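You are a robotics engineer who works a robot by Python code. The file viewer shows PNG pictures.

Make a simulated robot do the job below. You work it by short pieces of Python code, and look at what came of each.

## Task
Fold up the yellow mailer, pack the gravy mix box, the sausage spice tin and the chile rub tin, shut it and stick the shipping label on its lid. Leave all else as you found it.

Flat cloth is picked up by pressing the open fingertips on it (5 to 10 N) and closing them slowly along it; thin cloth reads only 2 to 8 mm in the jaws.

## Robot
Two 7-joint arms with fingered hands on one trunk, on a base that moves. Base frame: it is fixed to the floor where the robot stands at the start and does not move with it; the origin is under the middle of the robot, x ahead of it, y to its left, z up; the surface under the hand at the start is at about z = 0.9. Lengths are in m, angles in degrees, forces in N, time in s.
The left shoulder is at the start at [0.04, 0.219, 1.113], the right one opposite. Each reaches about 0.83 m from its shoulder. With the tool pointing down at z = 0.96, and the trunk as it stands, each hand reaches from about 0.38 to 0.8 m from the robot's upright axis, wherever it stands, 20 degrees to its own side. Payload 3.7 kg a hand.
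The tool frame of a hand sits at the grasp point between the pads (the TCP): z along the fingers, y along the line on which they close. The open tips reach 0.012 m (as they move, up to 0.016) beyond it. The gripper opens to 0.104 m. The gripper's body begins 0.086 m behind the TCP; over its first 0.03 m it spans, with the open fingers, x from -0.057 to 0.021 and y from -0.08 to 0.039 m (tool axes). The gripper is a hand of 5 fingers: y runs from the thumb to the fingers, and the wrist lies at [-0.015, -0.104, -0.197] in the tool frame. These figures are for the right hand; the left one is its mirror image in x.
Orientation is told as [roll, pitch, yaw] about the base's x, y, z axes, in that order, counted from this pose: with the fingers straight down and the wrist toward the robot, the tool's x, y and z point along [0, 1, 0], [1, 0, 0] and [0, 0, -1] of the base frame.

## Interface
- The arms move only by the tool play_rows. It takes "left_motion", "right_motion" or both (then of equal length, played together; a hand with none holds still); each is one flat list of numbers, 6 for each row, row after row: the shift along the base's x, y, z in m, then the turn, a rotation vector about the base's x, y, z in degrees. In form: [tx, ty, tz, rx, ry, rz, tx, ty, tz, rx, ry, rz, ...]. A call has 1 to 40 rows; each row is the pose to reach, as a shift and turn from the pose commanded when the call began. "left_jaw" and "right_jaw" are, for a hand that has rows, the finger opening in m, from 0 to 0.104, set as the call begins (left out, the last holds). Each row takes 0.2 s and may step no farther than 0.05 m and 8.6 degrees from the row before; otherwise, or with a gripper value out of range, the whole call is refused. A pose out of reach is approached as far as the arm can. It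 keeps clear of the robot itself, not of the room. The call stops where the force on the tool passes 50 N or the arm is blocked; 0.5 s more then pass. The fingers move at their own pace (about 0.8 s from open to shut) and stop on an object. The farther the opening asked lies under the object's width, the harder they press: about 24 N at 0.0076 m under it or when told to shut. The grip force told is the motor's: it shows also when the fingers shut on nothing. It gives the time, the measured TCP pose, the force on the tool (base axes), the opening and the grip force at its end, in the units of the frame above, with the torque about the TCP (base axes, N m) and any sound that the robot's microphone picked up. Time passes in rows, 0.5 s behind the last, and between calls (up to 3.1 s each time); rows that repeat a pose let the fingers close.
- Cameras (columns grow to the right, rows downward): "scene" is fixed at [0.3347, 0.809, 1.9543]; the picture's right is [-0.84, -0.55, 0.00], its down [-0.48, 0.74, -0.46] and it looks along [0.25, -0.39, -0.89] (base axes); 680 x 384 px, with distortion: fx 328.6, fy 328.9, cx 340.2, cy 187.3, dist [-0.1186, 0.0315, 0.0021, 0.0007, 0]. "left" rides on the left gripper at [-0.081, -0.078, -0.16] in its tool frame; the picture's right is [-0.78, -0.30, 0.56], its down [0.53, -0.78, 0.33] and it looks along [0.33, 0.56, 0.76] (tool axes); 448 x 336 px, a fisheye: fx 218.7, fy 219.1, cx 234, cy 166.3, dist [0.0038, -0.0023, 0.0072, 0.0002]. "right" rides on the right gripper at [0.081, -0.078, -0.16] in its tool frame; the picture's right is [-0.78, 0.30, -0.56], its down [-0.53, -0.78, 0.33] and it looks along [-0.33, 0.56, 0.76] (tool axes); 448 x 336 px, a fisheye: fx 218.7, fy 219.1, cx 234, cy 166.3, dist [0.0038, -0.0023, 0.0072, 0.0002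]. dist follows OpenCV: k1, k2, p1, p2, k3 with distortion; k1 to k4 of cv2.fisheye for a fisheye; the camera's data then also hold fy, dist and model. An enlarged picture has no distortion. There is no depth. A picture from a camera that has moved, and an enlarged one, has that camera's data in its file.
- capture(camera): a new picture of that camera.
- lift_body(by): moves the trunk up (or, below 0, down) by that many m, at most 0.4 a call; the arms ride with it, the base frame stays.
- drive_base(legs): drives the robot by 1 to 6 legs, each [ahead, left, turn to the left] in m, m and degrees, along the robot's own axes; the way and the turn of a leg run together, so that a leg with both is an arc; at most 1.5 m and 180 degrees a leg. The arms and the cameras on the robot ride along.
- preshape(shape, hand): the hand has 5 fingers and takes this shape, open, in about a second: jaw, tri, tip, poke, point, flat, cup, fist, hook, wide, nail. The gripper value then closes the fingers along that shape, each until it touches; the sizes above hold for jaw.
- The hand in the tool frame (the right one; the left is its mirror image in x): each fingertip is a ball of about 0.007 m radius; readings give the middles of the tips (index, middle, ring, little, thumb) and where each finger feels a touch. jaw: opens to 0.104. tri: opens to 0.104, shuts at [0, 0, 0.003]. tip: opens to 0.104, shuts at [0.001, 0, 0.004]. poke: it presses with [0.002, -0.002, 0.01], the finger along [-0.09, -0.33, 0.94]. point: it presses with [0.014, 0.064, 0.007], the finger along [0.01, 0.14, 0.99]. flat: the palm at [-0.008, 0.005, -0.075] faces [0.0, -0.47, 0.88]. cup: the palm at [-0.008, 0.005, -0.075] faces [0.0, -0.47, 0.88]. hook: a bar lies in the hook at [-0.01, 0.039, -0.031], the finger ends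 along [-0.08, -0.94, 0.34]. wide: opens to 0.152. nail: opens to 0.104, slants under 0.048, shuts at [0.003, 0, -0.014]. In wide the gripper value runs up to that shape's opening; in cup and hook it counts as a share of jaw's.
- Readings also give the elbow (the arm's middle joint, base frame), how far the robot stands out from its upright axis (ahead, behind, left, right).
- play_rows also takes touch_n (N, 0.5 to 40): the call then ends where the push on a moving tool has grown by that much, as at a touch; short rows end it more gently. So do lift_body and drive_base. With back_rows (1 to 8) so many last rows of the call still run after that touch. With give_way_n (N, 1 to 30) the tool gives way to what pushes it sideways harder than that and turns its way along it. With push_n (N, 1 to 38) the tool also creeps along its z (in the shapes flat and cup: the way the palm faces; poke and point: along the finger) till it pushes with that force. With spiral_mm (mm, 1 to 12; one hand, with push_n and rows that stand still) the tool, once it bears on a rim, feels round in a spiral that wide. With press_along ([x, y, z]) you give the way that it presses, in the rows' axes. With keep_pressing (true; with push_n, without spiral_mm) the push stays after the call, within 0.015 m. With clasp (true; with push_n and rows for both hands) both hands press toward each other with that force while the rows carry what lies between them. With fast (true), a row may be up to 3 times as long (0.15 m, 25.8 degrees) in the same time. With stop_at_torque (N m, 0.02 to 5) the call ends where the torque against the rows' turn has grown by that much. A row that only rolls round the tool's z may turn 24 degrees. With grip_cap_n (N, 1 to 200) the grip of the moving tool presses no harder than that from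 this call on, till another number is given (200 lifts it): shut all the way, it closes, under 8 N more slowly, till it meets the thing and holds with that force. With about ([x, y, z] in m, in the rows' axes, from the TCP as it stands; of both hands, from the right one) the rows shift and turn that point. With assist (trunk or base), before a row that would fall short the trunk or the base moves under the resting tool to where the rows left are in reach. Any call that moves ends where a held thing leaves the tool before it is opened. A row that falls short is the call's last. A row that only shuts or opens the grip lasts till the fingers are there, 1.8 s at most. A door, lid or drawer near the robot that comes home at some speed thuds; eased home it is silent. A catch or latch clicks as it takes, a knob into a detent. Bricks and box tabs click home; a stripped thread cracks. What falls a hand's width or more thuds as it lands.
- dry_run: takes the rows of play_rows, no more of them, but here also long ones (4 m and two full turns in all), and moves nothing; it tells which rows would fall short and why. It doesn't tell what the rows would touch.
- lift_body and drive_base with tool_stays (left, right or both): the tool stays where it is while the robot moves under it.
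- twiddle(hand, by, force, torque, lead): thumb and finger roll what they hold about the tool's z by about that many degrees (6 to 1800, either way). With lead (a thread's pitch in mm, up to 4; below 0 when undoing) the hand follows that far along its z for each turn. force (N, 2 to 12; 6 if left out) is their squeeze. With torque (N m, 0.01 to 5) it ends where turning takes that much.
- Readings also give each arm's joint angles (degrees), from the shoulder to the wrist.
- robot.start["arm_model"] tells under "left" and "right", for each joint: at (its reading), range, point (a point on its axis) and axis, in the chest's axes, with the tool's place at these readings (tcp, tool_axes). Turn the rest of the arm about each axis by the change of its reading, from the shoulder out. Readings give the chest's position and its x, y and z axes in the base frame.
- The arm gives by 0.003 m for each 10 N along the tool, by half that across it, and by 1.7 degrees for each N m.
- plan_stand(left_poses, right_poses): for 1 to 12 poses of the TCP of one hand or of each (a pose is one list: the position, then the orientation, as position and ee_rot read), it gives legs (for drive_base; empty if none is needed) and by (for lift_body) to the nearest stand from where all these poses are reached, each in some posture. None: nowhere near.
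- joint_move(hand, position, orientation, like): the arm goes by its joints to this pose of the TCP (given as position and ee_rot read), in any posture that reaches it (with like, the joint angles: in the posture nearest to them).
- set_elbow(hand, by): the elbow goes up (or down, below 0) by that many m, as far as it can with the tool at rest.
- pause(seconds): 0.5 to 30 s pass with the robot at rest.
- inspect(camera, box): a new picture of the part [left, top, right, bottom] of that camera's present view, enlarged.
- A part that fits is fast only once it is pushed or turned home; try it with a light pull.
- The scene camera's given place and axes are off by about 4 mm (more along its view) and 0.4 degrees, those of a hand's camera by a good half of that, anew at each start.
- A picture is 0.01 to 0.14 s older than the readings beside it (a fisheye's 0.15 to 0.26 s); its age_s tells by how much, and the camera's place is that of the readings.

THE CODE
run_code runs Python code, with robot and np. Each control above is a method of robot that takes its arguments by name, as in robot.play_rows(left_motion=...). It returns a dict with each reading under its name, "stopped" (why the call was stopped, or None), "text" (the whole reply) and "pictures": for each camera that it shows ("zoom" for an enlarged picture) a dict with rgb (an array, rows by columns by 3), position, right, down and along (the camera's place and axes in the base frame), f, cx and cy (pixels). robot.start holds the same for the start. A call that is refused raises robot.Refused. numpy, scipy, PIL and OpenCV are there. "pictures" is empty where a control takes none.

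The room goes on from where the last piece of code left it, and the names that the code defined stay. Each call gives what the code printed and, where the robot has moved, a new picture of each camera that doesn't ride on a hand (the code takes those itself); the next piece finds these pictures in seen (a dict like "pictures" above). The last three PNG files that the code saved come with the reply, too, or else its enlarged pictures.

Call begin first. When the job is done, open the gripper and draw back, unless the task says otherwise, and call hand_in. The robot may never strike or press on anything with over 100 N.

Request:
begin()

```text
The code runs in /workdir/runs/start0.
time_s: 0.0
left_position: [0.3884, 0.3798, 1.1196]
left_ee_rot: [-0.1, 0.1, 0.0]
left_contact_force: [-0.1, 0.0, 0.0]
left_torque: [0.03, 0.01, -0.02]
left_gripper_width: 0.1036
left_finger_force: 0.0
left_shape: jaw
left_fingertips: [[-0.0056, 0.0577, 0.0021], [0.0106, 0.0587, 0.0044], [0.0271, 0.0595, -0.0003], [0.042, 0.0573, -0.0194], [0.0001, -0.0591, 0.0024]]
left_joint angles: [67.7, 70.4, -15.7, 114.8, 80.8, -111.7, 30.9]
left_elbow: [0.1492, 0.5168, 1.0877]
right_position: [0.4259, -0.0024, 1.1698]
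right_ee_rot: [0.0, 0.0, 0.0]
right_contact_force: [0.2, -0.1, 0.2]
right_torque: [0.01, -0.02, -0.02]
right_gripper_width: 0.1034
right_finger_force: 0.0
right_shape: jaw
right_fingertips: [[0.0063, 0.0575, 0.0031], [-0.0115, 0.0589, 0.0036], [-0.0284, 0.0593, -0.0003], [-0.0422, 0.0571, -0.0195], [-0.0001, -0.0589, 0.0019]]
right_joint angles: [117.3, 16.9, -71.7, 98.7, -97.2, 106.5, -100.7]
right_elbow: [0.3109, -0.2918, 1.2604]
trunk travel left (down, up): [-0.35, 0.121]
robot x, y, heading: [0.0013, 0.0014, 0.2]
stands out: [0.503, 0.374, 0.593, 0.355]
chest position: [0.0022, 0.002, 1.1115]
chest axes: [[1.0, 0.0, -0.0014], [0.0, 1.0, -0.0017], [0.0014, 0.0017, 1.0]]
at 0 s; pictures: scene
```

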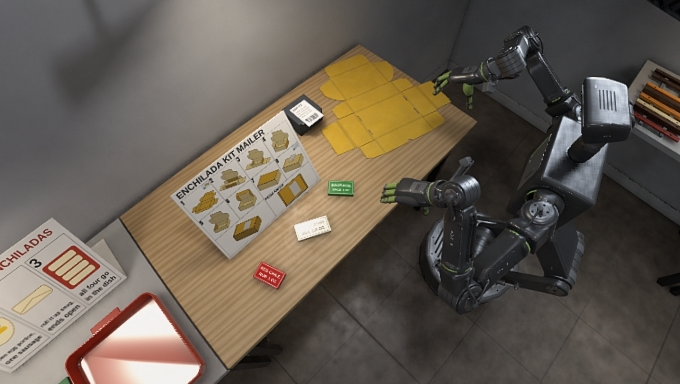

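```python
from PIL import Image
import cv2
print(robot.start.keys())
def save(p,name):
    Image.fromarray(p['rgb'].astype(np.uint8)).save(name)
r=robot.inspect(camera='scene',box=[165,105,325,265]); print(r['text']); save(r['pictures']['zoom'],'a.png')
r=robot.inspect(camera='scene',box=[300,40,470,170]); save(r['pictures']['zoom'],'b.png')
r=robot.inspect(camera='scene',box=[240,165,380,300]); save(r['pictures']['zoom'],'c.png')
print({k:v for k,v in r['pictures']['zoom'].items() if k!='rgb'}, r['pictures']['zoom']['rgb'].shape)
print(robot.start['arm_model'])
```

```text
dict_keys(['stopped', 'text', 'time_s', 'left_position', 'left_ee_rot', 'left_contact_force', 'left_torque', 'left_gripper_width', 'left_finger_force', 'left_shape', 'left_fingertips', 'left_joint angles', 'left_elbow', 'right_position', 'right_ee_rot', 'right_contact_force', 'right_torque', 'right_gripper_width', 'right_finger_force', 'right_shape', 'right_fingertips', 'right_joint angles', 'right_elbow', 'trunk travel left (down, up)', 'robot x, y, heading', 'stands out', 'chest position', 'chest axes', 'pictures', 'arm_model'])
2.31 times; it has an f, cx and cy of its own
{'position': array([0.3347, 0.809 , 1.9543]), 'right': array([-0.8374, -0.5466,  0.    ]), 'down': array([-0.4846,  0.7423, -0.4627]), 'along': array([ 0.2529, -0.3875, -0.8865]), 'f': 918.1, 'cx': 427.0, 'cy': 63.1, 'age_s': 0.058} (385, 680, 3)
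{'left': {'at': [67.7, 70.36, -15.67, 114.84, 80.82, -111.66, 30.93], 'range': [[-66.0, 170.0], [-23.0, 147.0], [-147.0, 147.0], [2.0, 144.0], [-164.0, 164.0], [-115.0, 115.0], [-172.0, 172.0]], 'point': [[0.0385, 0.1487, 0.0009], [0.0385, 0.2172, 0.001], [0.0681, 0.3069, -0.0109], [0.1491, 0.5142, -0.0229], [0.1986, 0.4856, 0.0541], [0.2809, 0.3902, 0.2082], [0.314, 0.3903, 0.1643]], 'axis': [[0.0, -1.0, -0.0017], [0.3781, -0.0016, 0.9258], [-0.3111, -0.9421, 0.1255], [0.7374, -0.3225, -0.5935], [-0.4134, 0.4794, -0.7742], [-0.4097, -0.8572, -0.312], [-0.6032, -0.002, 0.7976]], 'slides': [False, False, False, False, False, False, False], 'tcp': [0.3856, 0.3757, 0.0111], 'tool_axes': [[-0.0003, 1.0, 0.0023], [1.0, 0.0003, 0.0017], [0.0017, 0.0023, -1.0]]}, 'right': {'at': [117.34, 16.88, -71.69, 98.67, -97.16, 106.47, -100.7], 'range': [[-66.0, 170.0], [-23.0, 147.0], [-147.0, 147.0], [2.0, 144.0], [-164.0, 164.0], [-115.0, 115.0], [-172.0, 172.0]], 'point': [[0.0385, -0.1525, 0.0004], [0.0385, -0.221, 0.0003], [0.1193, -0.2488, 0.0421], [0.3099, -0.2953, 0.148], [0.3243, -0.2101, 0.1895], [0.3185, -0.0227, 0.2565], [0.3517, -0.0225, 0.2126]], 'axis': [[0.0, -1.0, -0.0017], [0.4605, 0.0015, -0.8877], [0.8494, -0.2912, 0.4401], [-0.5182, -0.3021, 0.8002], [-0.0291, 0.9412, 0.3365], [-0.7835, 0.1875, -0.5924], [0.6035, 0.0025, -0.7973]], 'slides': [False, False, False, False, False, False, False], 'tcp': [0.4233, -0.0071, 0.0595], 'tool_axes': [[0.0001, 1.0, 0.0032], [1.0, -0.0001, 0.0021], [0.0021, 0.0032, -1.0]]}}
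at 0 s; pictures: a.png, b.png, c.png
```

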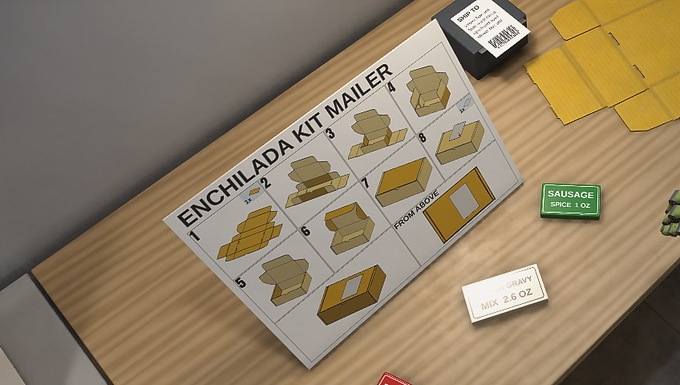

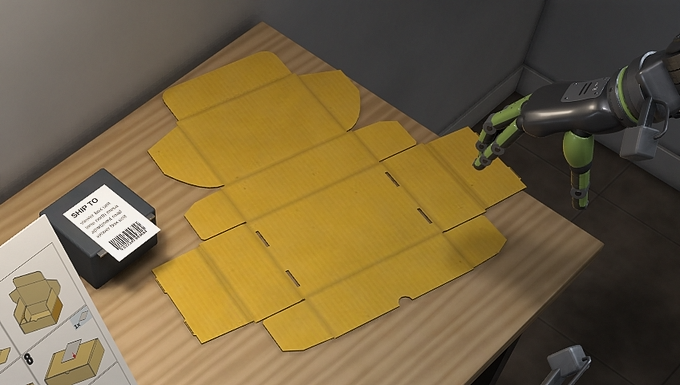

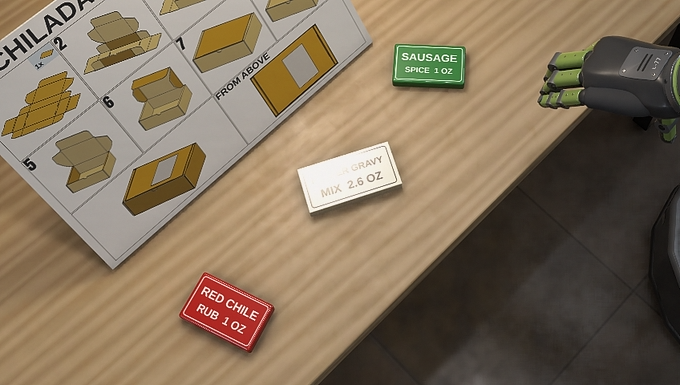

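```python
def zoom(cam,box,name,scale=1):
    r=robot.inspect(camera=cam,box=box); p=r['pictures']['zoom']
    im=Image.fromarray(p['rgb'].astype(np.uint8))
    if scale!=1: im=im.resize((int(im.width*scale),int(im.height*scale)),Image.LANCZOS)
    im.save(name); return p
z1=zoom('scene',[180,165,260,220],'a.png',1.6)
z2=zoom('scene',[230,125,310,180],'b.png',1.6)
z3=zoom('scene',[200,195,280,250],'c.png',1.6)
```

```text
at 0 s; pictures: a.png, b.png, c.png
```

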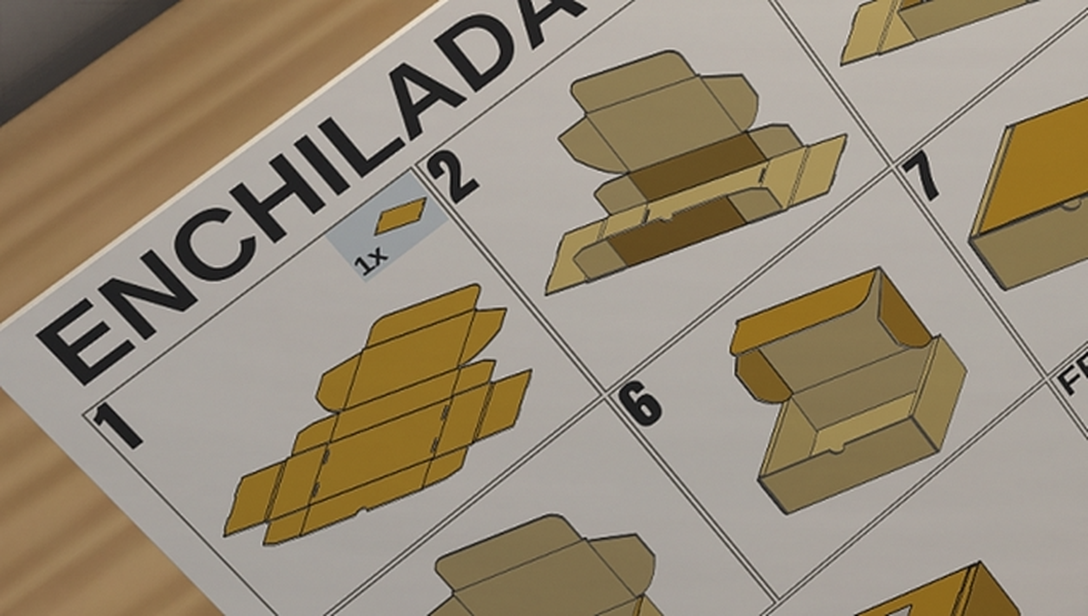

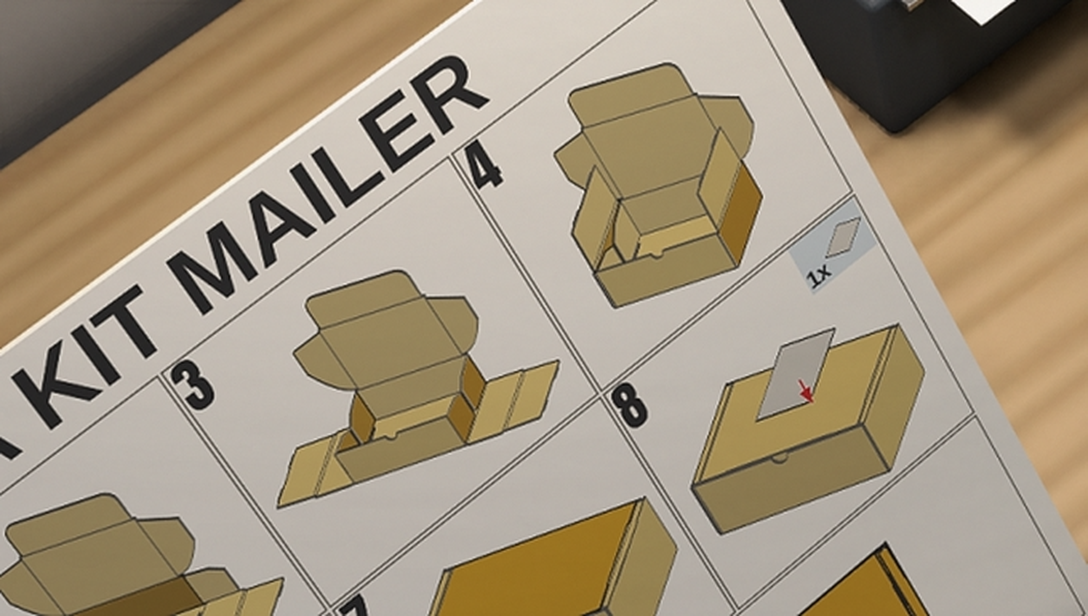

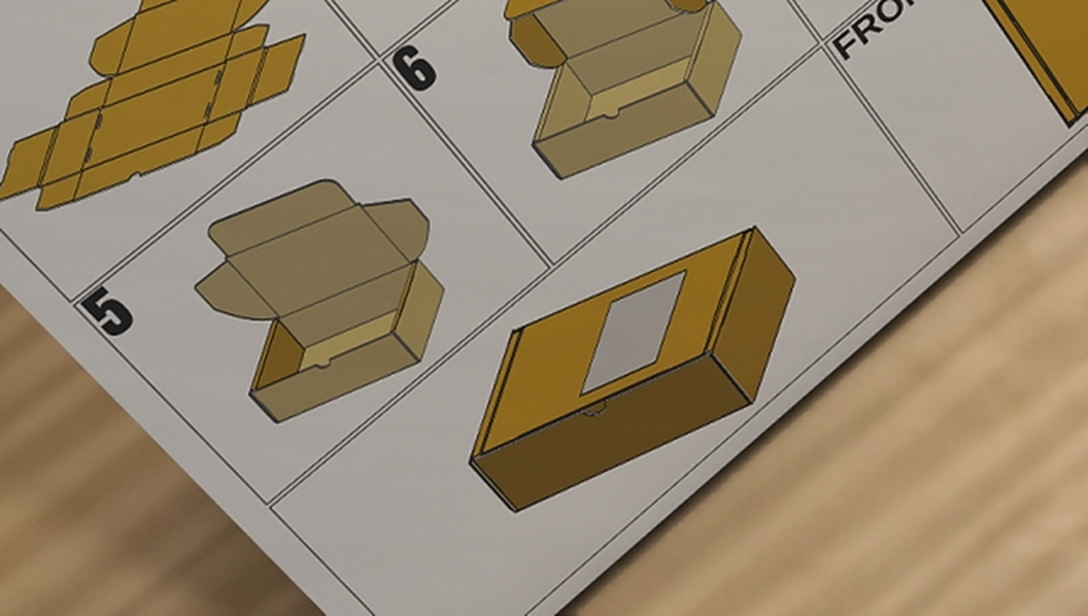

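```python
z4=zoom('scene',[245,150,325,215],'a.png',1.6)
l=robot.capture(camera='left')['pictures']['left']; save(l,'b.png')
r=robot.capture(camera='right')['pictures']['right']; save(r,'c.png')
print({k:v for k,v in l.items() if k!='rgb'})
print({k:v for k,v in robot.start['pictures']['scene'].items() if k!='rgb'})
```

```text
{'position': array([0.3113, 0.3   , 1.2802]), 'right': array([-0.2953, -0.7769, -0.556 ]), 'down': array([-0.7774,  0.5336, -0.3328]), 'along': array([ 0.5553,  0.334 , -0.7616]), 'f': 218.7, 'cx': 234.0, 'cy': 166.3, 'fy': 219.1, 'dist': array([ 0.0038, -0.0023,  0.0072,  0.0002]), 'model': 'fisheye', 'age_s': 0.213}
{'position': array([0.3347, 0.809 , 1.9543]), 'right': array([-0.8374, -0.5466,  0.    ]), 'down': array([-0.4846,  0.7423, -0.4627]), 'along': array([ 0.2529, -0.3875, -0.8865]), 'f': 328.6, 'cx': 340.2, 'cy': 187.3, 'fy': 328.9, 'dist': array([-0.1186,  0.0315,  0.0021,  0.0007,  0.    ]), 'model': 'radial', 'age_s': 0.058}
at 0 s; pictures: a.png, b.png, c.png
```

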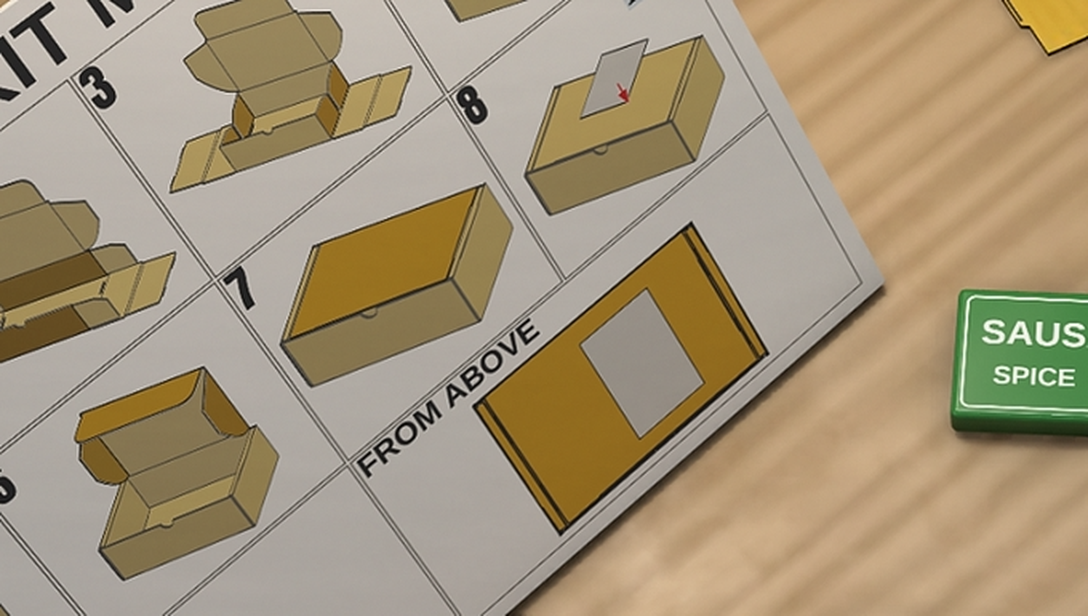

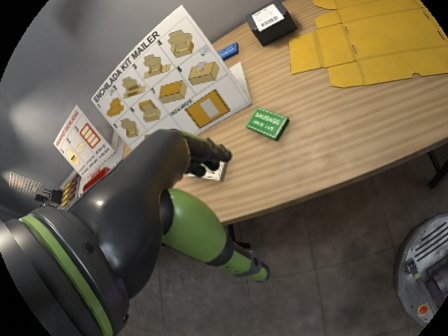

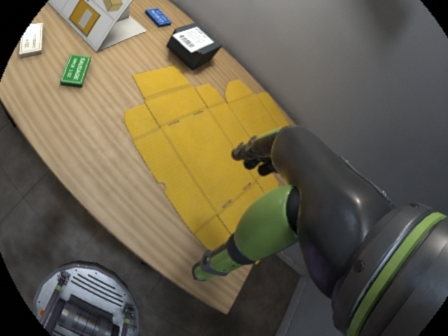

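```python
from scipy.spatial.transform import Rotation as Rot
from PIL import ImageDraw
def camR(p): return np.stack([p['right'],p['down'],p['along']])
def proj(p,X):
    X=np.atleast_2d(np.array(X,float)); c=(X-p['position'])@camR(p).T
    f=p['f']; fy=p.get('fy',f); m=p.get('model')
    if m=='fisheye':
        r=np.hypot(c[:,0],c[:,1]); th=np.arctan2(r,c[:,2]); k=p['dist']
        td=th*(1+k[0]*th**2+k[1]*th**4+k[2]*th**6+k[3]*th**8)
        s=td/np.maximum(r,1e-9); x=c[:,0]*s; y=c[:,1]*s
    else:
        x=c[:,0]/c[:,2]; y=c[:,1]/c[:,2]
        if m=='radial':
            k1,k2,p1,p2,k3=p['dist']; r2=x*x+y*y; d=1+k1*r2+k2*r2**2+k3*r2**3
            x,y=x*d+2*p1*x*y+p2*(r2+2*x*x), y*d+p1*(r2+2*y*y)+2*p2*x*y
    return np.stack([f*x+p['cx'],fy*y+p['cy']],1)
def ray(p,uv):
    f=p['f']; fy=p.get('fy',f); m=p.get('model')
    K=np.array([[f,0,p['cx']],[0,fy,p['cy']],[0,0,1.]])
    pts=np.array(uv,float).reshape(-1,1,2)
    if m=='fisheye': n=cv2.fisheye.undistortPoints(pts,K,np.array(p['dist'],float))
    elif m=='radial': n=cv2.undistortPoints(pts,K,np.array(p['dist'],float))
    else: n=cv2.undistortPoints(pts,K,None)
    n=n.reshape(-1,2); d=np.c_[n,np.ones(len(n))]@camR(p)
    return d/np.linalg.norm(d,axis=1,keepdims=True)
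def onz(p,uv,z):
    d=ray(p,uv); t=(z-p['position'][2])/d[:,2]
    return p['position']+d*t[:,None]
def tri(obs):
    A=np.zeros((3,3)); b=np.zeros(3)
    for p,uv in obs:
        d=ray(p,[uv])[0]; M=np.eye(3)-np.outer(d,d); A+=M; b+=M@p['position']
    X=np.linalg.solve(A,b)
    return X,[np.round(proj(p,X)[0]-uv,1) for p,uv in obs]
def topview(p,x0,x1,y0,y1,z,res=0.0005,name=None,grid=0.05):
    # up = +x, right = -y
    xs=np.arange(x1,x0,-res); ys=np.arange(y1,y0,-res)
    Xg,Yg=np.meshgrid(xs,ys,indexing='ij')
    uv=proj(p,np.c_[Xg.ravel(),Yg.ravel(),np.full(Xg.size,z)]).reshape(*Xg.shape,2).astype(np.float32)
    im=cv2.remap(p['rgb'].astype(np.uint8),uv[...,0],uv[...,1],cv2.INTER_CUBIC)
    im=Image.fromarray(im); d=ImageDraw.Draw(im)
    if grid:
        for x in np.arange(np.ceil(x0/grid)*grid,x1,grid):
            r=(x1-x)/res; d.line([(0,r),(12,r)],fill=(255,0,0)); d.text((14,r-5),'%.2f'%x,fill=(255,0,0))
            for y in np.arange(np.ceil(y0/grid)*grid,y1,grid):
                c=(y1-y)/res; d.line([(c-3,r),(c+3,r)],fill=(255,0,0)); d.line([(c,r-3),(c,r+3)],fill=(255,0,0))
        for y in np.arange(np.ceil(y0/grid)*grid,y1,grid):
            c=(y1-y)/res; d.text((c-12,2),'%.2f'%y,fill=(255,0,0))
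    if name: im.save(name)
    return im
zm=robot.inspect(camera='scene',box=[310,48,460,165])['pictures']['zoom']
print(onz(zm,[[340,190]],0.9))
topview(zm,0.35,0.90,-0.40,0.25,0.9,res=0.0006,name='a.png')
topview(robot.start['pictures']['scene'],0.25,1.1,-0.5,1.1,0.9,res=0.0013,name='b.png',grid=0.1)
topview(r,0.35,0.90,-0.40,0.25,0.9,res=0.0006,name='c.png')
```

```text
[[ 0.68931154 -0.09162875  0.9       ]]
at 0 s; pictures: a.png, b.png, c.png
```

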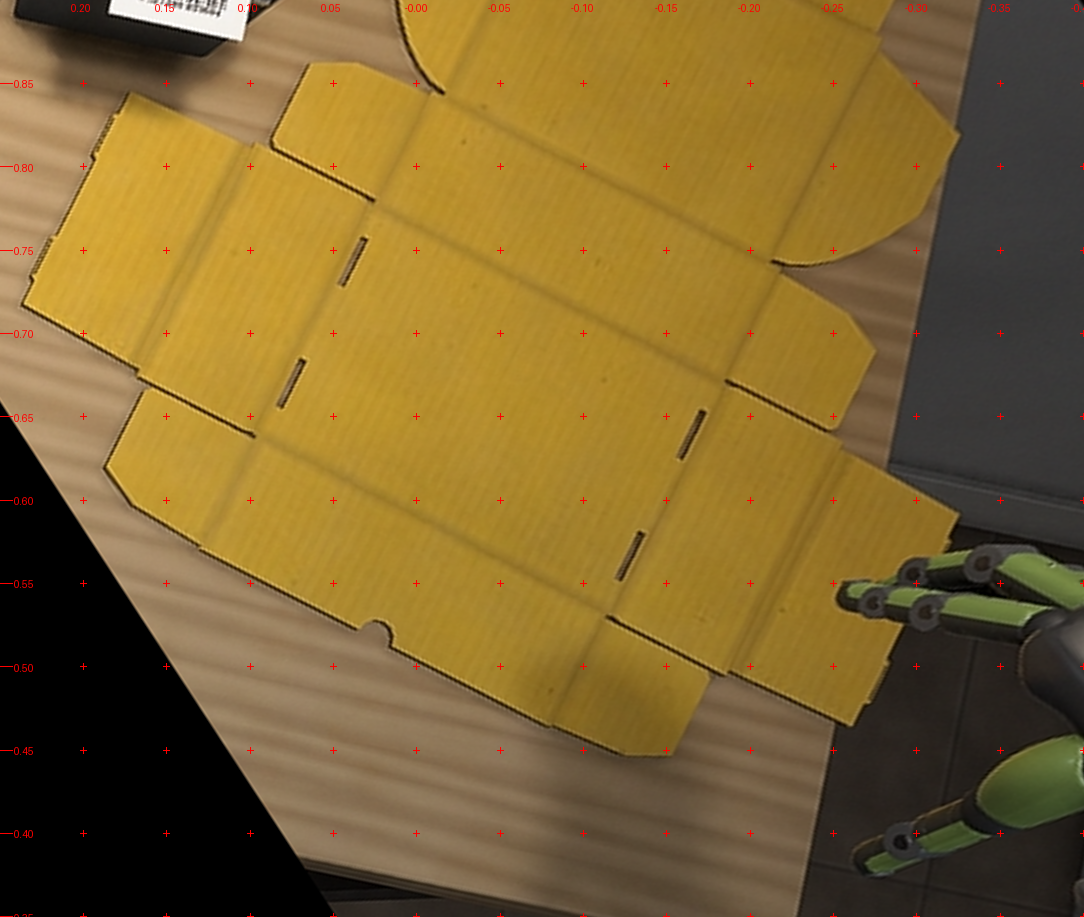

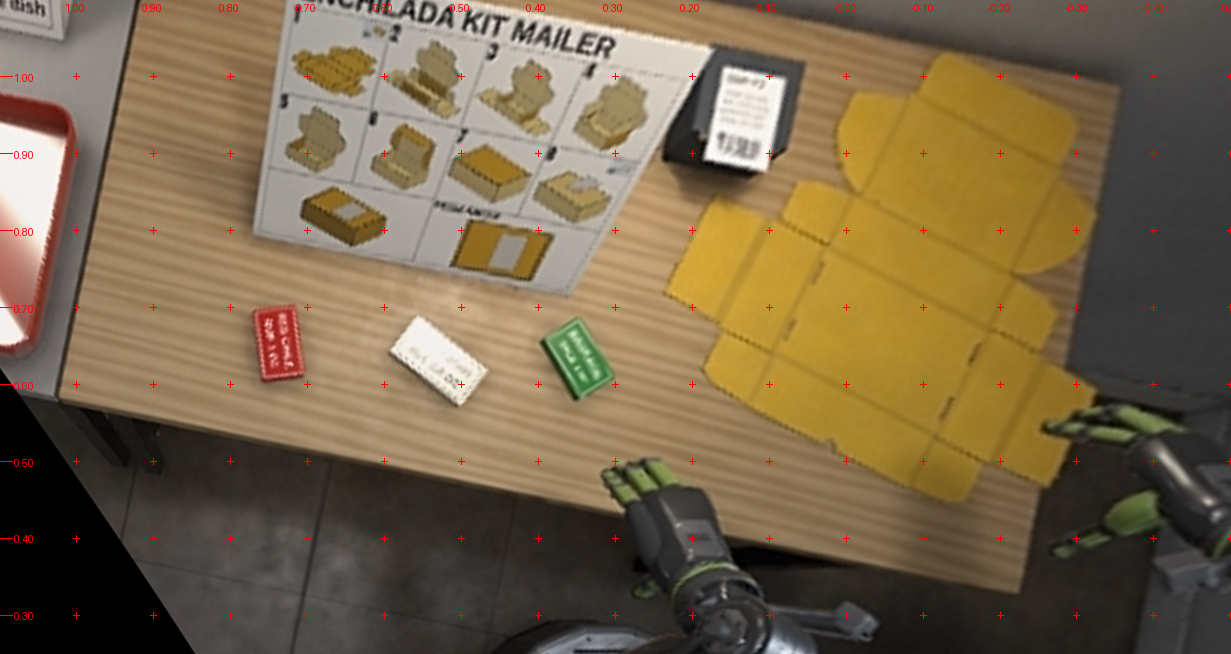

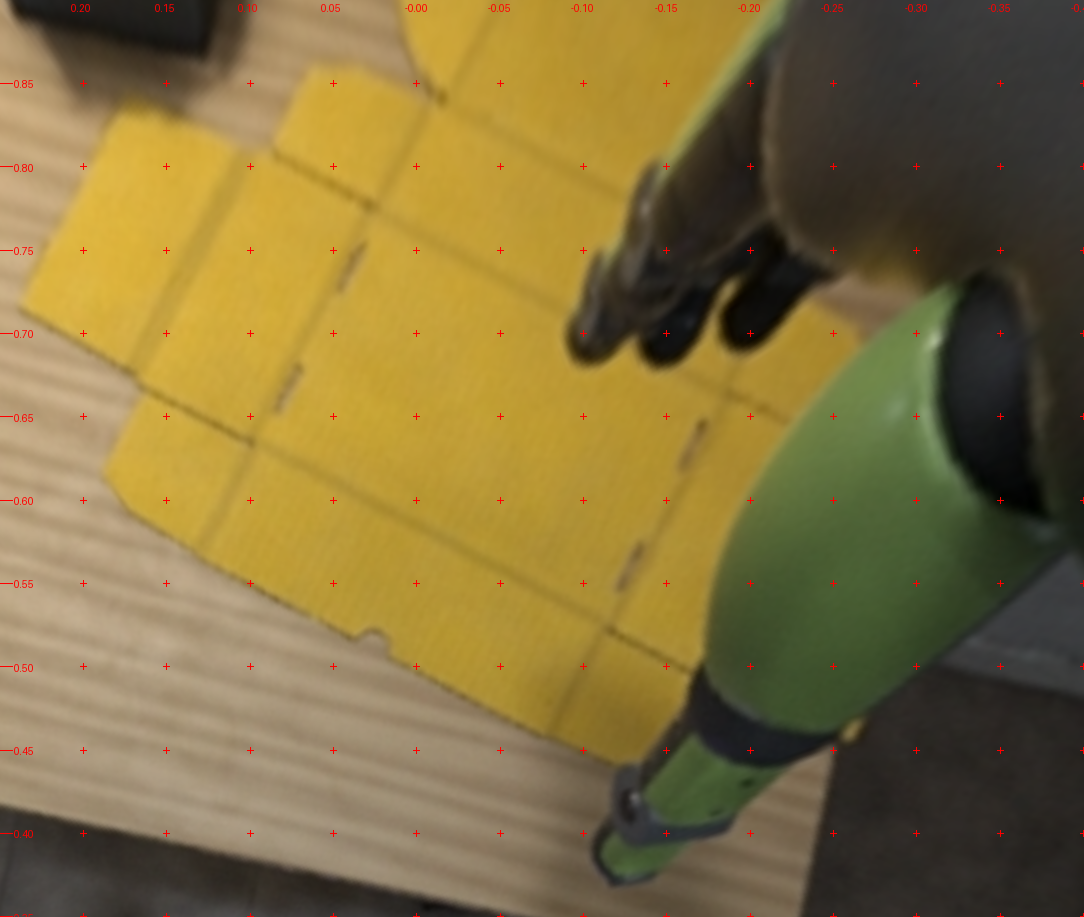

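```python
R0=np.array([[0,1,0],[1,0,0],[0,0,-1.]]).T
def rpy2R(e): return Rot.from_euler('xyz',e,degrees=True).as_matrix()@R0
def R2rpy(R): return Rot.from_matrix(R@R0.T).as_euler('xyz',degrees=True)
S=dict(robot.start)
def upd(r):
    for k,v in r.items():
        if k not in('pictures',): S[k]=v
    return r
def pose(h): return np.array(S[h+'_position'],float),rpy2R(S[h+'_ee_rot'])
def brief(r,hs=('left','right')):
    for h in hs:
        if h+'_position' in r:
            print(h,'p',r[h+'_position'],'r',r[h+'_ee_rot'],'F',r[h+'_contact_force'],'T',r[h+'_torque'],'w',r[h+'_gripper_width'],'g',r[h+'_finger_force'])
    if r.get('stopped'): print('STOPPED:',r['stopped'])
for sh in ['nail','poke','point','flat']:
    r=upd(robot.preshape(shape=sh,hand='left')); print(sh,r['left_fingertips'],r['left_gripper_width'])
    p=robot.inspect(camera='scene',box=[370,150,480,230])['pictures']['zoom']
    q=robot.capture(camera='left')['pictures']['left']
    globals()['im_'+sh]=np.hstack([cv2.resize(p['rgb'].astype(np.uint8),(594,336)),q['rgb'].astype(np.uint8)])
print(r['text'])
Image.fromarray(np.vstack([im_nail,im_poke])).save('a.png')
Image.fromarray(np.vstack([im_point,im_flat])).save('b.png')
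```

```text
nail [[0.0005, 0.058, 0.0026], [0.0092, -0.0032, -0.0429], [0.0253, -0.0077, -0.0499], [0.0356, -0.0093, -0.055], [0.0001, -0.0591, 0.0024]] 0.1034
poke [[-0.0012, 0.0045, 0.0036], [0.0092, -0.0039, -0.0421], [0.0245, -0.0068, -0.052], [0.0373, -0.0087, -0.0573], [-0.0106, 0.0, -0.038]] 0.0
point [[-0.0133, 0.0645, -0.0012], [0.0102, -0.0084, -0.0521], [0.0248, -0.0102, -0.0598], [0.038, -0.0115, -0.0595], [-0.0181, 0.0342, -0.0273]] 0.0
flat [[-0.0123, 0.0933, -0.0217], [0.0109, 0.1032, -0.0162], [0.0324, 0.0917, -0.0177], [0.0564, 0.0668, -0.0279], [-0.0406, 0.0555, -0.0471]] 0.0
time_s: 5.0
left_position: [0.3888, 0.3798, 1.1196]
left_ee_rot: [-0.1, 0.1, 0.0]
left_contact_force: [0.9, -0.4, -0.1]
left_torque: [-0.01, -0.03, 0.05]
left_gripper_width: 0.0
left_finger_force: 0.0
left_shape: flat
left_fingertips: [[-0.0123, 0.0933, -0.0217], [0.0109, 0.1032, -0.0162], [0.0324, 0.0917, -0.0177], [0.0564, 0.0668, -0.0279], [-0.0406, 0.0555, -0.0471]]
left_joint angles: [67.8, 70.3, -15.7, 114.7, 80.8, -111.7, 30.9]
left_elbow: [0.1492, 0.5168, 1.0877]
right_position: [0.4268, -0.0035, 1.1706]
right_ee_rot: [-0.1, 0.1, 0.0]
right_contact_force: [-0.1, 0.6, 0.2]
right_torque: [-0.01, -0.03, 0.02]
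right_gripper_width: 0.1034
right_finger_force: 0.0
right_shape: jaw
right_fingertips: [[0.0063, 0.0575, 0.0031], [-0.0115, 0.0589, 0.0036], [-0.0284, 0.0593, -0.0003], [-0.0422, 0.0571, -0.0195], [-0.0001, -0.0589, 0.0019]]
right_joint angles: [117.4, 16.8, -71.7, 98.7, -97.1, 106.5, -100.7]
right_elbow: [0.3106, -0.2926, 1.2614]
trunk travel left (down, up): [-0.35, 0.121]
robot x, y, heading: [0.0013, 0.0014, 0.2]
stands out: [0.502, 0.374, 0.593, 0.355]
chest position: [0.0023, 0.002, 1.1115]
chest axes: [[1.0, 0.0, -0.0014], [0.0, 1.0, -0.0017], [0.0014, 0.0017, 1.0]]
at 5 s; pictures: scene, a.png, b.png
```

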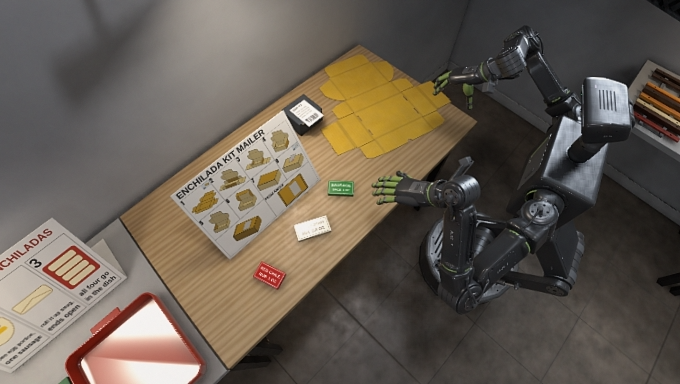

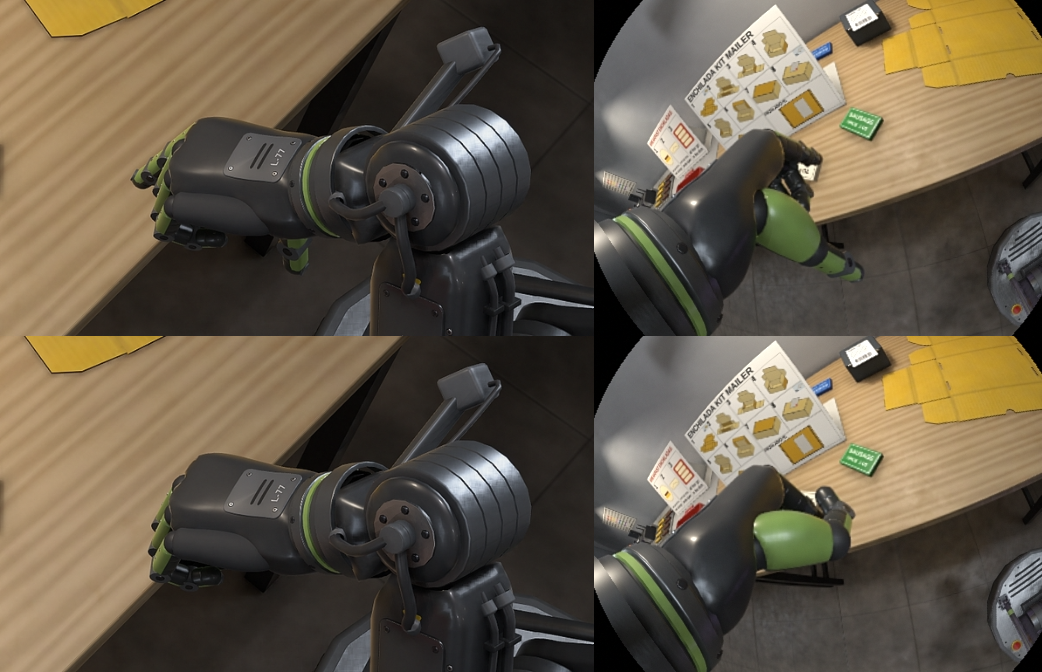

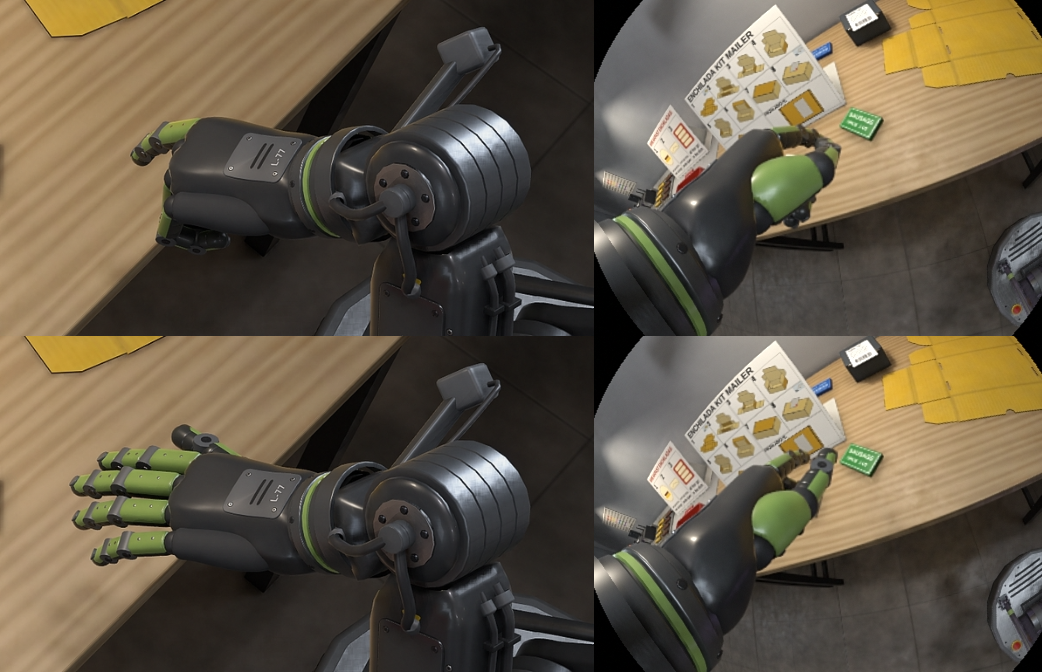

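```python
from scipy.spatial.transform import Slerp
CMD={h:pose(h) for h in('left','right')}
def sync(hs=('left','right')):
    for h in hs: CMD[h]=pose(h)
def asR(R):
    R=np.array(R,float)
    return rpy2R(R) if R.shape==(3,) else R
def interp(a,b,t):
    rv=Rot.from_matrix(b[1]@a[1].T).as_rotvec()
    return a[0]+(b[0]-a[0])*t, Rot.from_rotvec(rv*t).as_matrix()@a[1]
def dense(paths,ls,as_):
    hs=list(paths); n=len(paths[hs[0]]); cur={h:CMD[h] for h in hs}; out={h:[] for h in hs}
    for i in range(n):
        tg={}
        for h in hs:
            p,R=paths[h][i]
            tg[h]=(cur[h][0] if p is None else np.array(p,float), cur[h][1] if R is None else asR(R))
        k=1
        for h in hs:
            k=max(k,int(np.ceil(np.linalg.norm(tg[h][0]-cur[h][0])/ls-1e-6)),int(np.ceil(np.degrees(Rot.from_matrix(tg[h][1]@cur[h][1].T).magnitude())/as_-1e-6)))
        for h in hs:
            out[h]+=[interp(cur[h],tg[h],(j+1)/k) for j in range(k)]; cur[h]=tg[h]
    return out
def torows(h,ps):
    p0,Rr=CMD[h]; o=[]
    for p,R in ps: o+=list(p-p0)+list(Rot.from_matrix(R@Rr.T).as_rotvec(degrees=True))
    return [float(round(v,5)) for v in o]
def go(left=None,right=None,ls=0.03,as_=7,quiet=False,hold=0,**kw):
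    paths={h:w for h,w in(('left',left),('right',right)) if w is not None}
    D=dense(paths,ls,as_); hs=list(D)
    for h in hs: D[h]+=[D[h][-1]]*hold
    n=len(D[hs[0]]); r=None
    for s in range(0,n,40):
        a={h+'_motion':torows(h,D[h][s:s+40]) for h in hs}
        r=upd(robot.play_rows(**a,**kw))
        bad=False
        for h in hs:
            tgt=D[h][s:s+40][-1]; pm,Rm=pose(h)
            e=np.linalg.norm(pm-tgt[0]); ea=np.degrees(Rot.from_matrix(Rm@tgt[1].T).magnitude())
            if r['stopped'] or 'push_n' in kw or 'give_way_n' in kw: CMD[h]=(pm,Rm)
            elif e>0.008 or ea>3: CMD[h]=(pm,Rm); bad=True; print('OFF',h,round(e,4),round(ea,1))
            else: CMD[h]=tgt
        if r['stopped'] or bad: break
    ex=[l for l in r['text'].split('\n') if not any(l.startswith(k) for k in ('time_s','left_pos','left_ee','left_con','left_tor','left_gri','left_finger_f','left_fingertips','left_sha','left_joi','left_elb','right_pos','right_ee','right_con','right_tor','right_gri','right_finger_f','right_fingertips','right_sha','right_joi','right_elb','trunk tr','robot x','stands out','chest '))]
    if not quiet: brief(r,hs)
    if ex: print(' | '.join(ex))
    return r
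def dry(left=None,right=None,ls=0.2,as_=40):
    paths={h:w for h,w in(('left',left),('right',right)) if w is not None}
    D=dense(paths,ls,as_)
    r=robot.dry_run(**{h+'_motion':torows(h,D[h][:40]) for h in D}); print(r['text']); return r
def shape(h,s): 
    r=upd(robot.preshape(shape=s,hand=h)); return r
def jaw(h,w,n=2,**kw): return go(**{h:[(None,None)]*n,h+'_jaw':w},**kw)
dry(left=[([0.42,0.45,1.25],[60,0,0])])
dry(left=[([0.42,0.30,1.35],[-118,0,0])])
```

```text
every row is in reach
left fingertips at the last pose, as now bent (base frame): [[0.513, 0.424, 1.252], [0.522, 0.44, 1.27], [0.511, 0.449, 1.29], [0.486, 0.452, 1.315], [0.475, 0.387, 1.24]]
every row is in reach
left fingertips at the last pose, as now bent (base frame): [[0.513, 0.323, 1.353], [0.522, 0.308, 1.335], [0.511, 0.299, 1.315], [0.486, 0.297, 1.29], [0.475, 0.359, 1.366]]
at 5 s; pictures: scene
```

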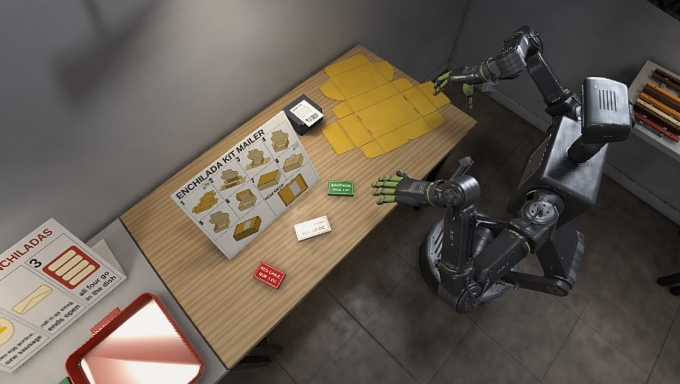

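```python
go(left=[([0.42,0.45,1.25],[60,0,0])])
def handview(h,cam='scene',res=0.0006,xoff=0.0):
    p,R=pose(h)
    pts=np.array([p+R@np.array([0,y,z]) for y in(-0.15,0.13) for z in(-0.24,0.03)])
    uv=proj(robot.start['pictures']['scene'],pts)
    box=[int(max(0,uv[:,0].min())),int(max(0,uv[:,1].min())),int(min(680,uv[:,0].max())),int(min(384,uv[:,1].max()))]
    z=robot.inspect(camera=cam,box=box)['pictures']['zoom']
    ys=np.arange(-0.15,0.13,res); zs=np.arange(-0.24,0.03,res)
    Z,Y=np.meshgrid(zs,ys,indexing='ij')
    X=p+np.c_[np.full(Y.size,xoff),Y.ravel(),Z.ravel()]@R.T
    uv=proj(z,X).reshape(*Y.shape,2).astype(np.float32)
    im=cv2.remap(z['rgb'].astype(np.uint8),uv[...,0],uv[...,1],cv2.INTER_CUBIC)
    im=np.clip(255*(im/255.)**0.7,0,255).astype(np.uint8)
    im=Image.fromarray(im); d=ImageDraw.Draw(im)
    for y in np.arange(-0.14,0.13,0.02):
        for zz in np.arange(-0.24,0.03,0.02):
            c=(y+0.15)/res; r=(zz+0.24)/res; d.ellipse([c-1,r-1,c+1,r+1],fill=(255,0,0) if abs(y)>1e-6 and abs(zz)>1e-6 else (0,255,255))
    for t in S[h+'_fingertips']:
        c=(t[1]+0.15)/res; r=(t[2]+0.24)/res; d.ellipse([c-11,r-11,c+11,r+11],outline=(255,255,0))
    return np.array(im)
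ims={}
for sh in ['flat','point','poke','hook','jaw','nail']:
    shape('left',sh); ims[sh]=handview('left')
for w in (0.045,0.02,0.0):
    jaw('left',w,quiet=True); print(w,S['left_fingertips']); ims['n%d'%(w*1000)]=handview('left')
Image.fromarray(np.hstack([ims[k] for k in['flat','point','poke']])).save('a.png')
Image.fromarray(np.hstack([ims[k] for k in['hook','jaw','nail']])).save('b.png')
Image.fromarray(np.hstack([ims[k] for k in['n45','n20','n0']])).save('c.png')
```

```text
left p [0.4205, 0.4489, 1.2509] r [60.1, 0.0, 0.2] F [-1.0, 0.0, -0.8] T [-0.03, 0.02, -0.01] w 0.0 g 0.1
left joints allow a turn about the tool's z of: [100.0, -50.0]
left_mean force: [0.07, -0.04, -0.14] | right_mean force: [0.27, -0.11, -0.16] | left joints allow a turn about the tool's z of: [100.0, -50.0]
0.045 [[-0.0019, 0.0294, -0.0137], [0.0096, -0.0044, -0.0476], [0.025, -0.0068, -0.0557], [0.0374, -0.008, -0.0614], [-0.0013, -0.03, -0.0148]]
left_mean force: [-0.02, 0.05, -0.02] | right_mean force: [-0.06, -0.04, -0.17] | left joints allow a turn about the tool's z of: [100.0, -50.0]
0.02 [[-0.0028, 0.0176, -0.0126], [0.0096, -0.0044, -0.0476], [0.025, -0.0068, -0.0557], [0.0374, -0.0084, -0.0613], [-0.0018, -0.0173, -0.0146]]
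left_mean force: [0.1, -0.35, 0.2] | right_mean force: [0.06, 0.05, 0.06] | left joints allow a turn about the tool's z of: [100.0, -50.0]
0.0 [[-0.0039, 0.0029, -0.0139], [0.0089, -0.0044, -0.0498], [0.0251, -0.0068, -0.0575], [0.0357, -0.0083, -0.0645], [-0.0019, -0.0073, -0.0154]]
at 20 s; pictures: scene, a.png, b.png, c.png
```

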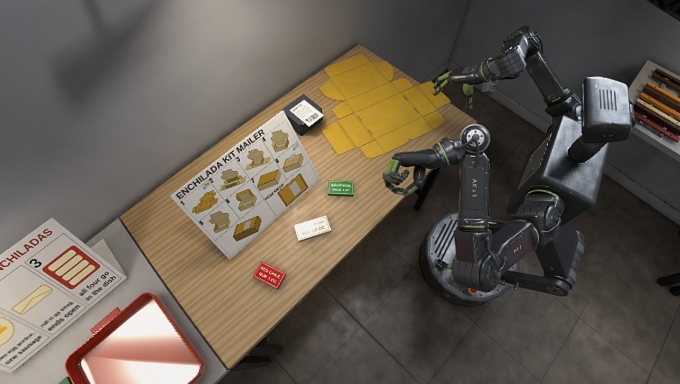

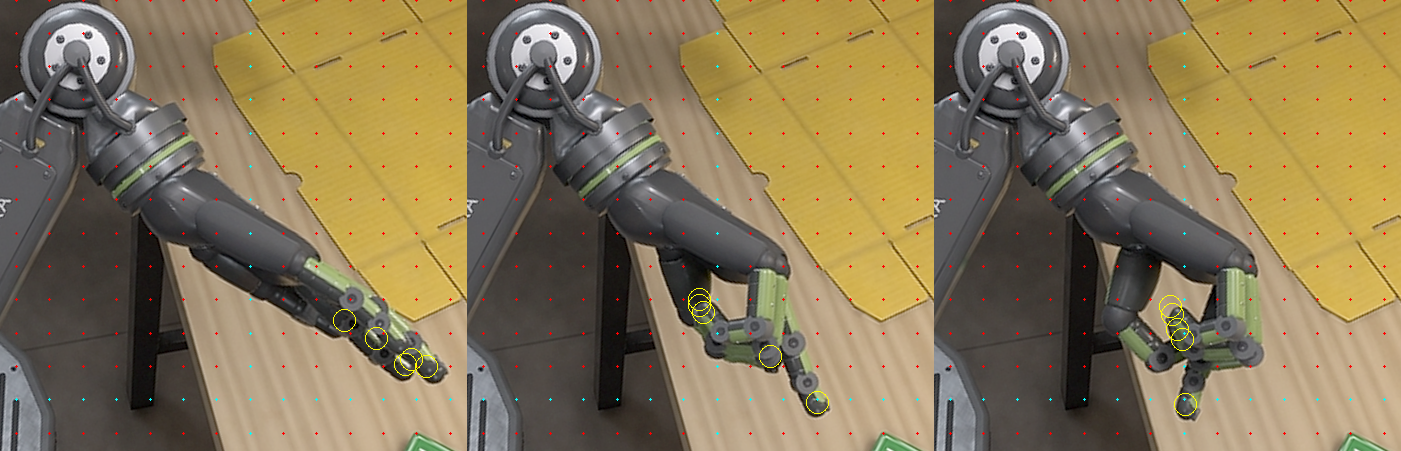

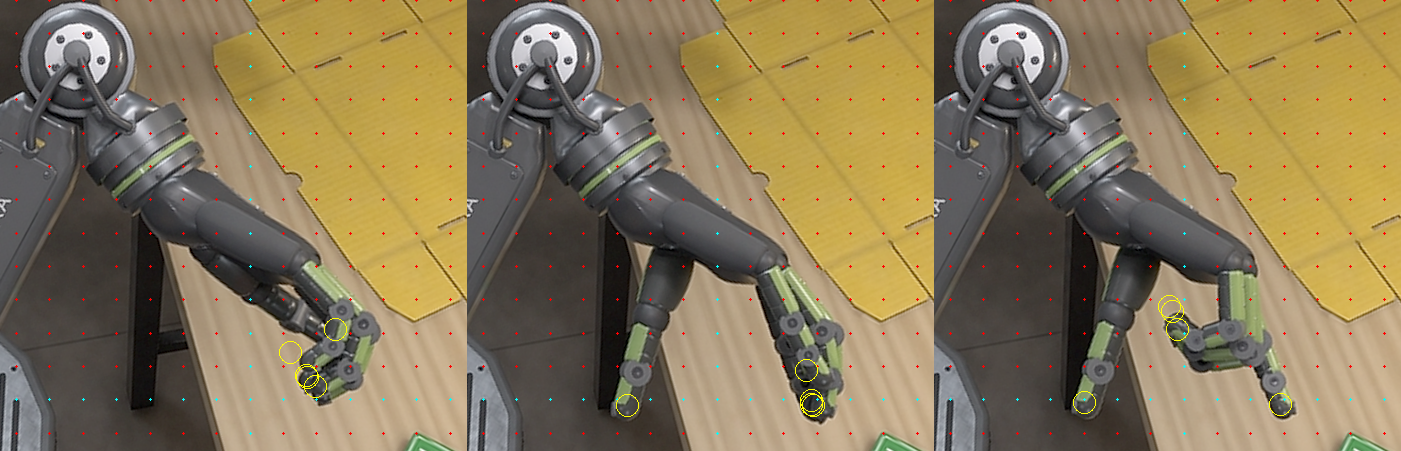

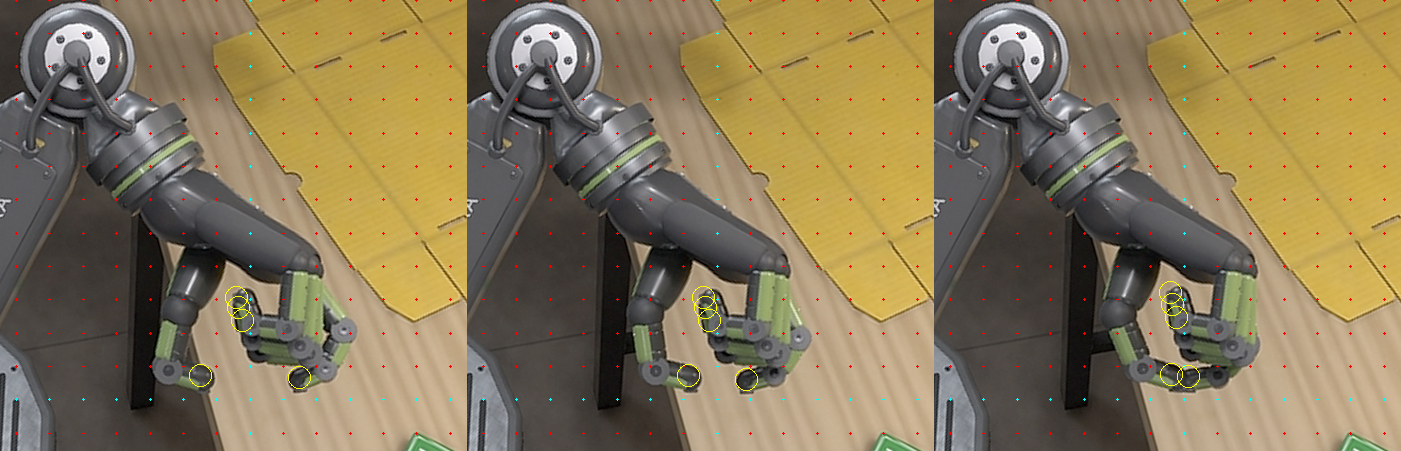

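```python
jaw('left',0.045,n=4,quiet=True); print(S['left_fingertips'])
def handzoom(h,y0,y1,z0,z1,res,xoff=0.0):
    p,R=pose(h)
    pts=np.array([p+R@np.array([0,y,z]) for y in(y0,y1) for z in(z0,z1)])
    uv=proj(robot.start['pictures']['scene'],pts)
    box=[int(max(0,uv[:,0].min())),int(max(0,uv[:,1].min())),int(min(680,uv[:,0].max()))+1,int(min(384,uv[:,1].max()))+1]
    z=robot.inspect(camera='scene',box=box)['pictures']['zoom']
    ys=np.arange(y0,y1,res); zs=np.arange(z0,z1,res)
    Z,Y=np.meshgrid(zs,ys,indexing='ij')
    X=p+np.c_[np.full(Y.size,xoff),Y.ravel(),Z.ravel()]@R.T
    uv=proj(z,X).reshape(*Y.shape,2).astype(np.float32)
    im=cv2.remap(z['rgb'].astype(np.uint8),uv[...,0],uv[...,1],cv2.INTER_CUBIC)
    im=np.clip(255*(im/255.)**0.7,0,255).astype(np.uint8)
    im=Image.fromarray(im); d=ImageDraw.Draw(im)
    for y in np.arange(-0.14,0.13,0.01):
        for zz in np.arange(-0.24,0.03,0.01):
            c=(y-y0)/res; r=(zz-z0)/res; d.ellipse([c-1,r-1,c+1,r+1],fill=(255,0,0) if abs(y)>1e-6 and abs(zz)>1e-6 else (0,255,255))
    for t in S[h+'_fingertips']:
        c=(t[1]-y0)/res; r=(t[2]-z0)/res; k=0.007/res; d.ellipse([c-k,r-k,c+k,r+k],outline=(255,255,0))
    return im
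handzoom('left',-0.07,0.075,-0.06,0.02,0.00015).save('a.png')
zoom('left',[150,100,310,260],'b.png',1.5)
```

```text
left_mean force: [0.14, -0.17, 0.03] | right_mean force: [-0.12, -0.16, 0.17] | left joints allow a turn about the tool's z of: [100.0, -50.0]
[[-0.001, 0.0299, -0.0143], [0.0086, -0.0038, -0.047], [0.0249, -0.0062, -0.0558], [0.0364, -0.0081, -0.0625], [-0.0018, -0.0295, -0.015]]
at 21 s; pictures: scene, a.png, b.png
```

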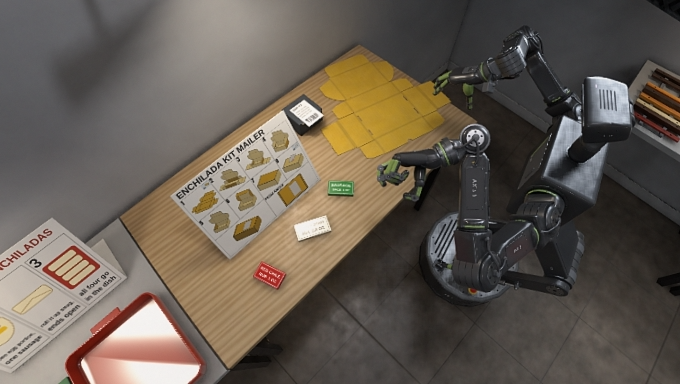

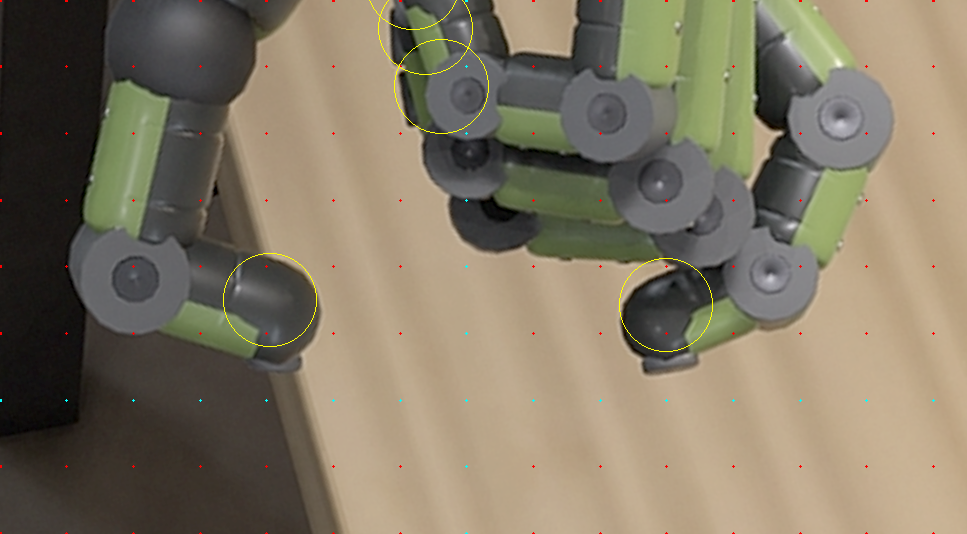

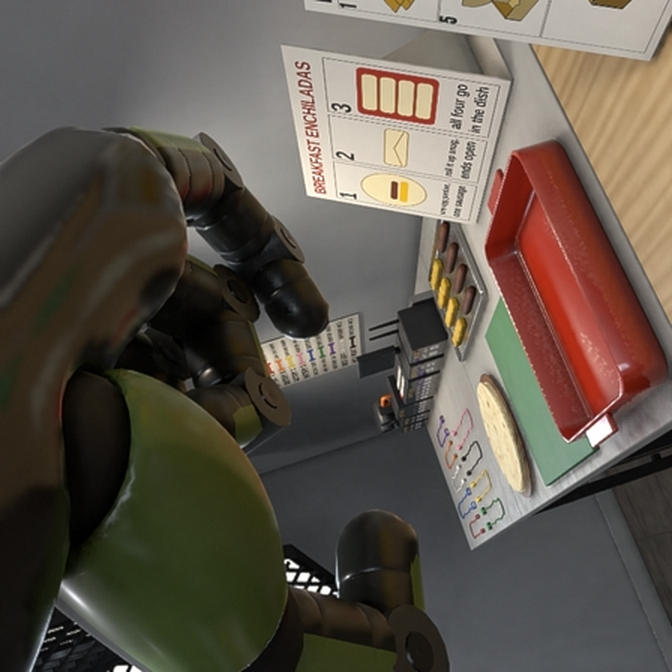

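```python
sc=robot.capture(camera='scene')['pictures']['scene']
topview(sc,-1.0,1.5,-2.2,1.3,0.0,res=0.0035,name='a.png',grid=0.5)
z=robot.inspect(camera='scene',box=[290,30,490,200])['pictures']['zoom']
topview(z,0.28,1.10,-0.42,0.40,0.9,res=0.0008,name='b.png',grid=0.1)
```

```text
at 21 s; pictures: a.png, b.png
```

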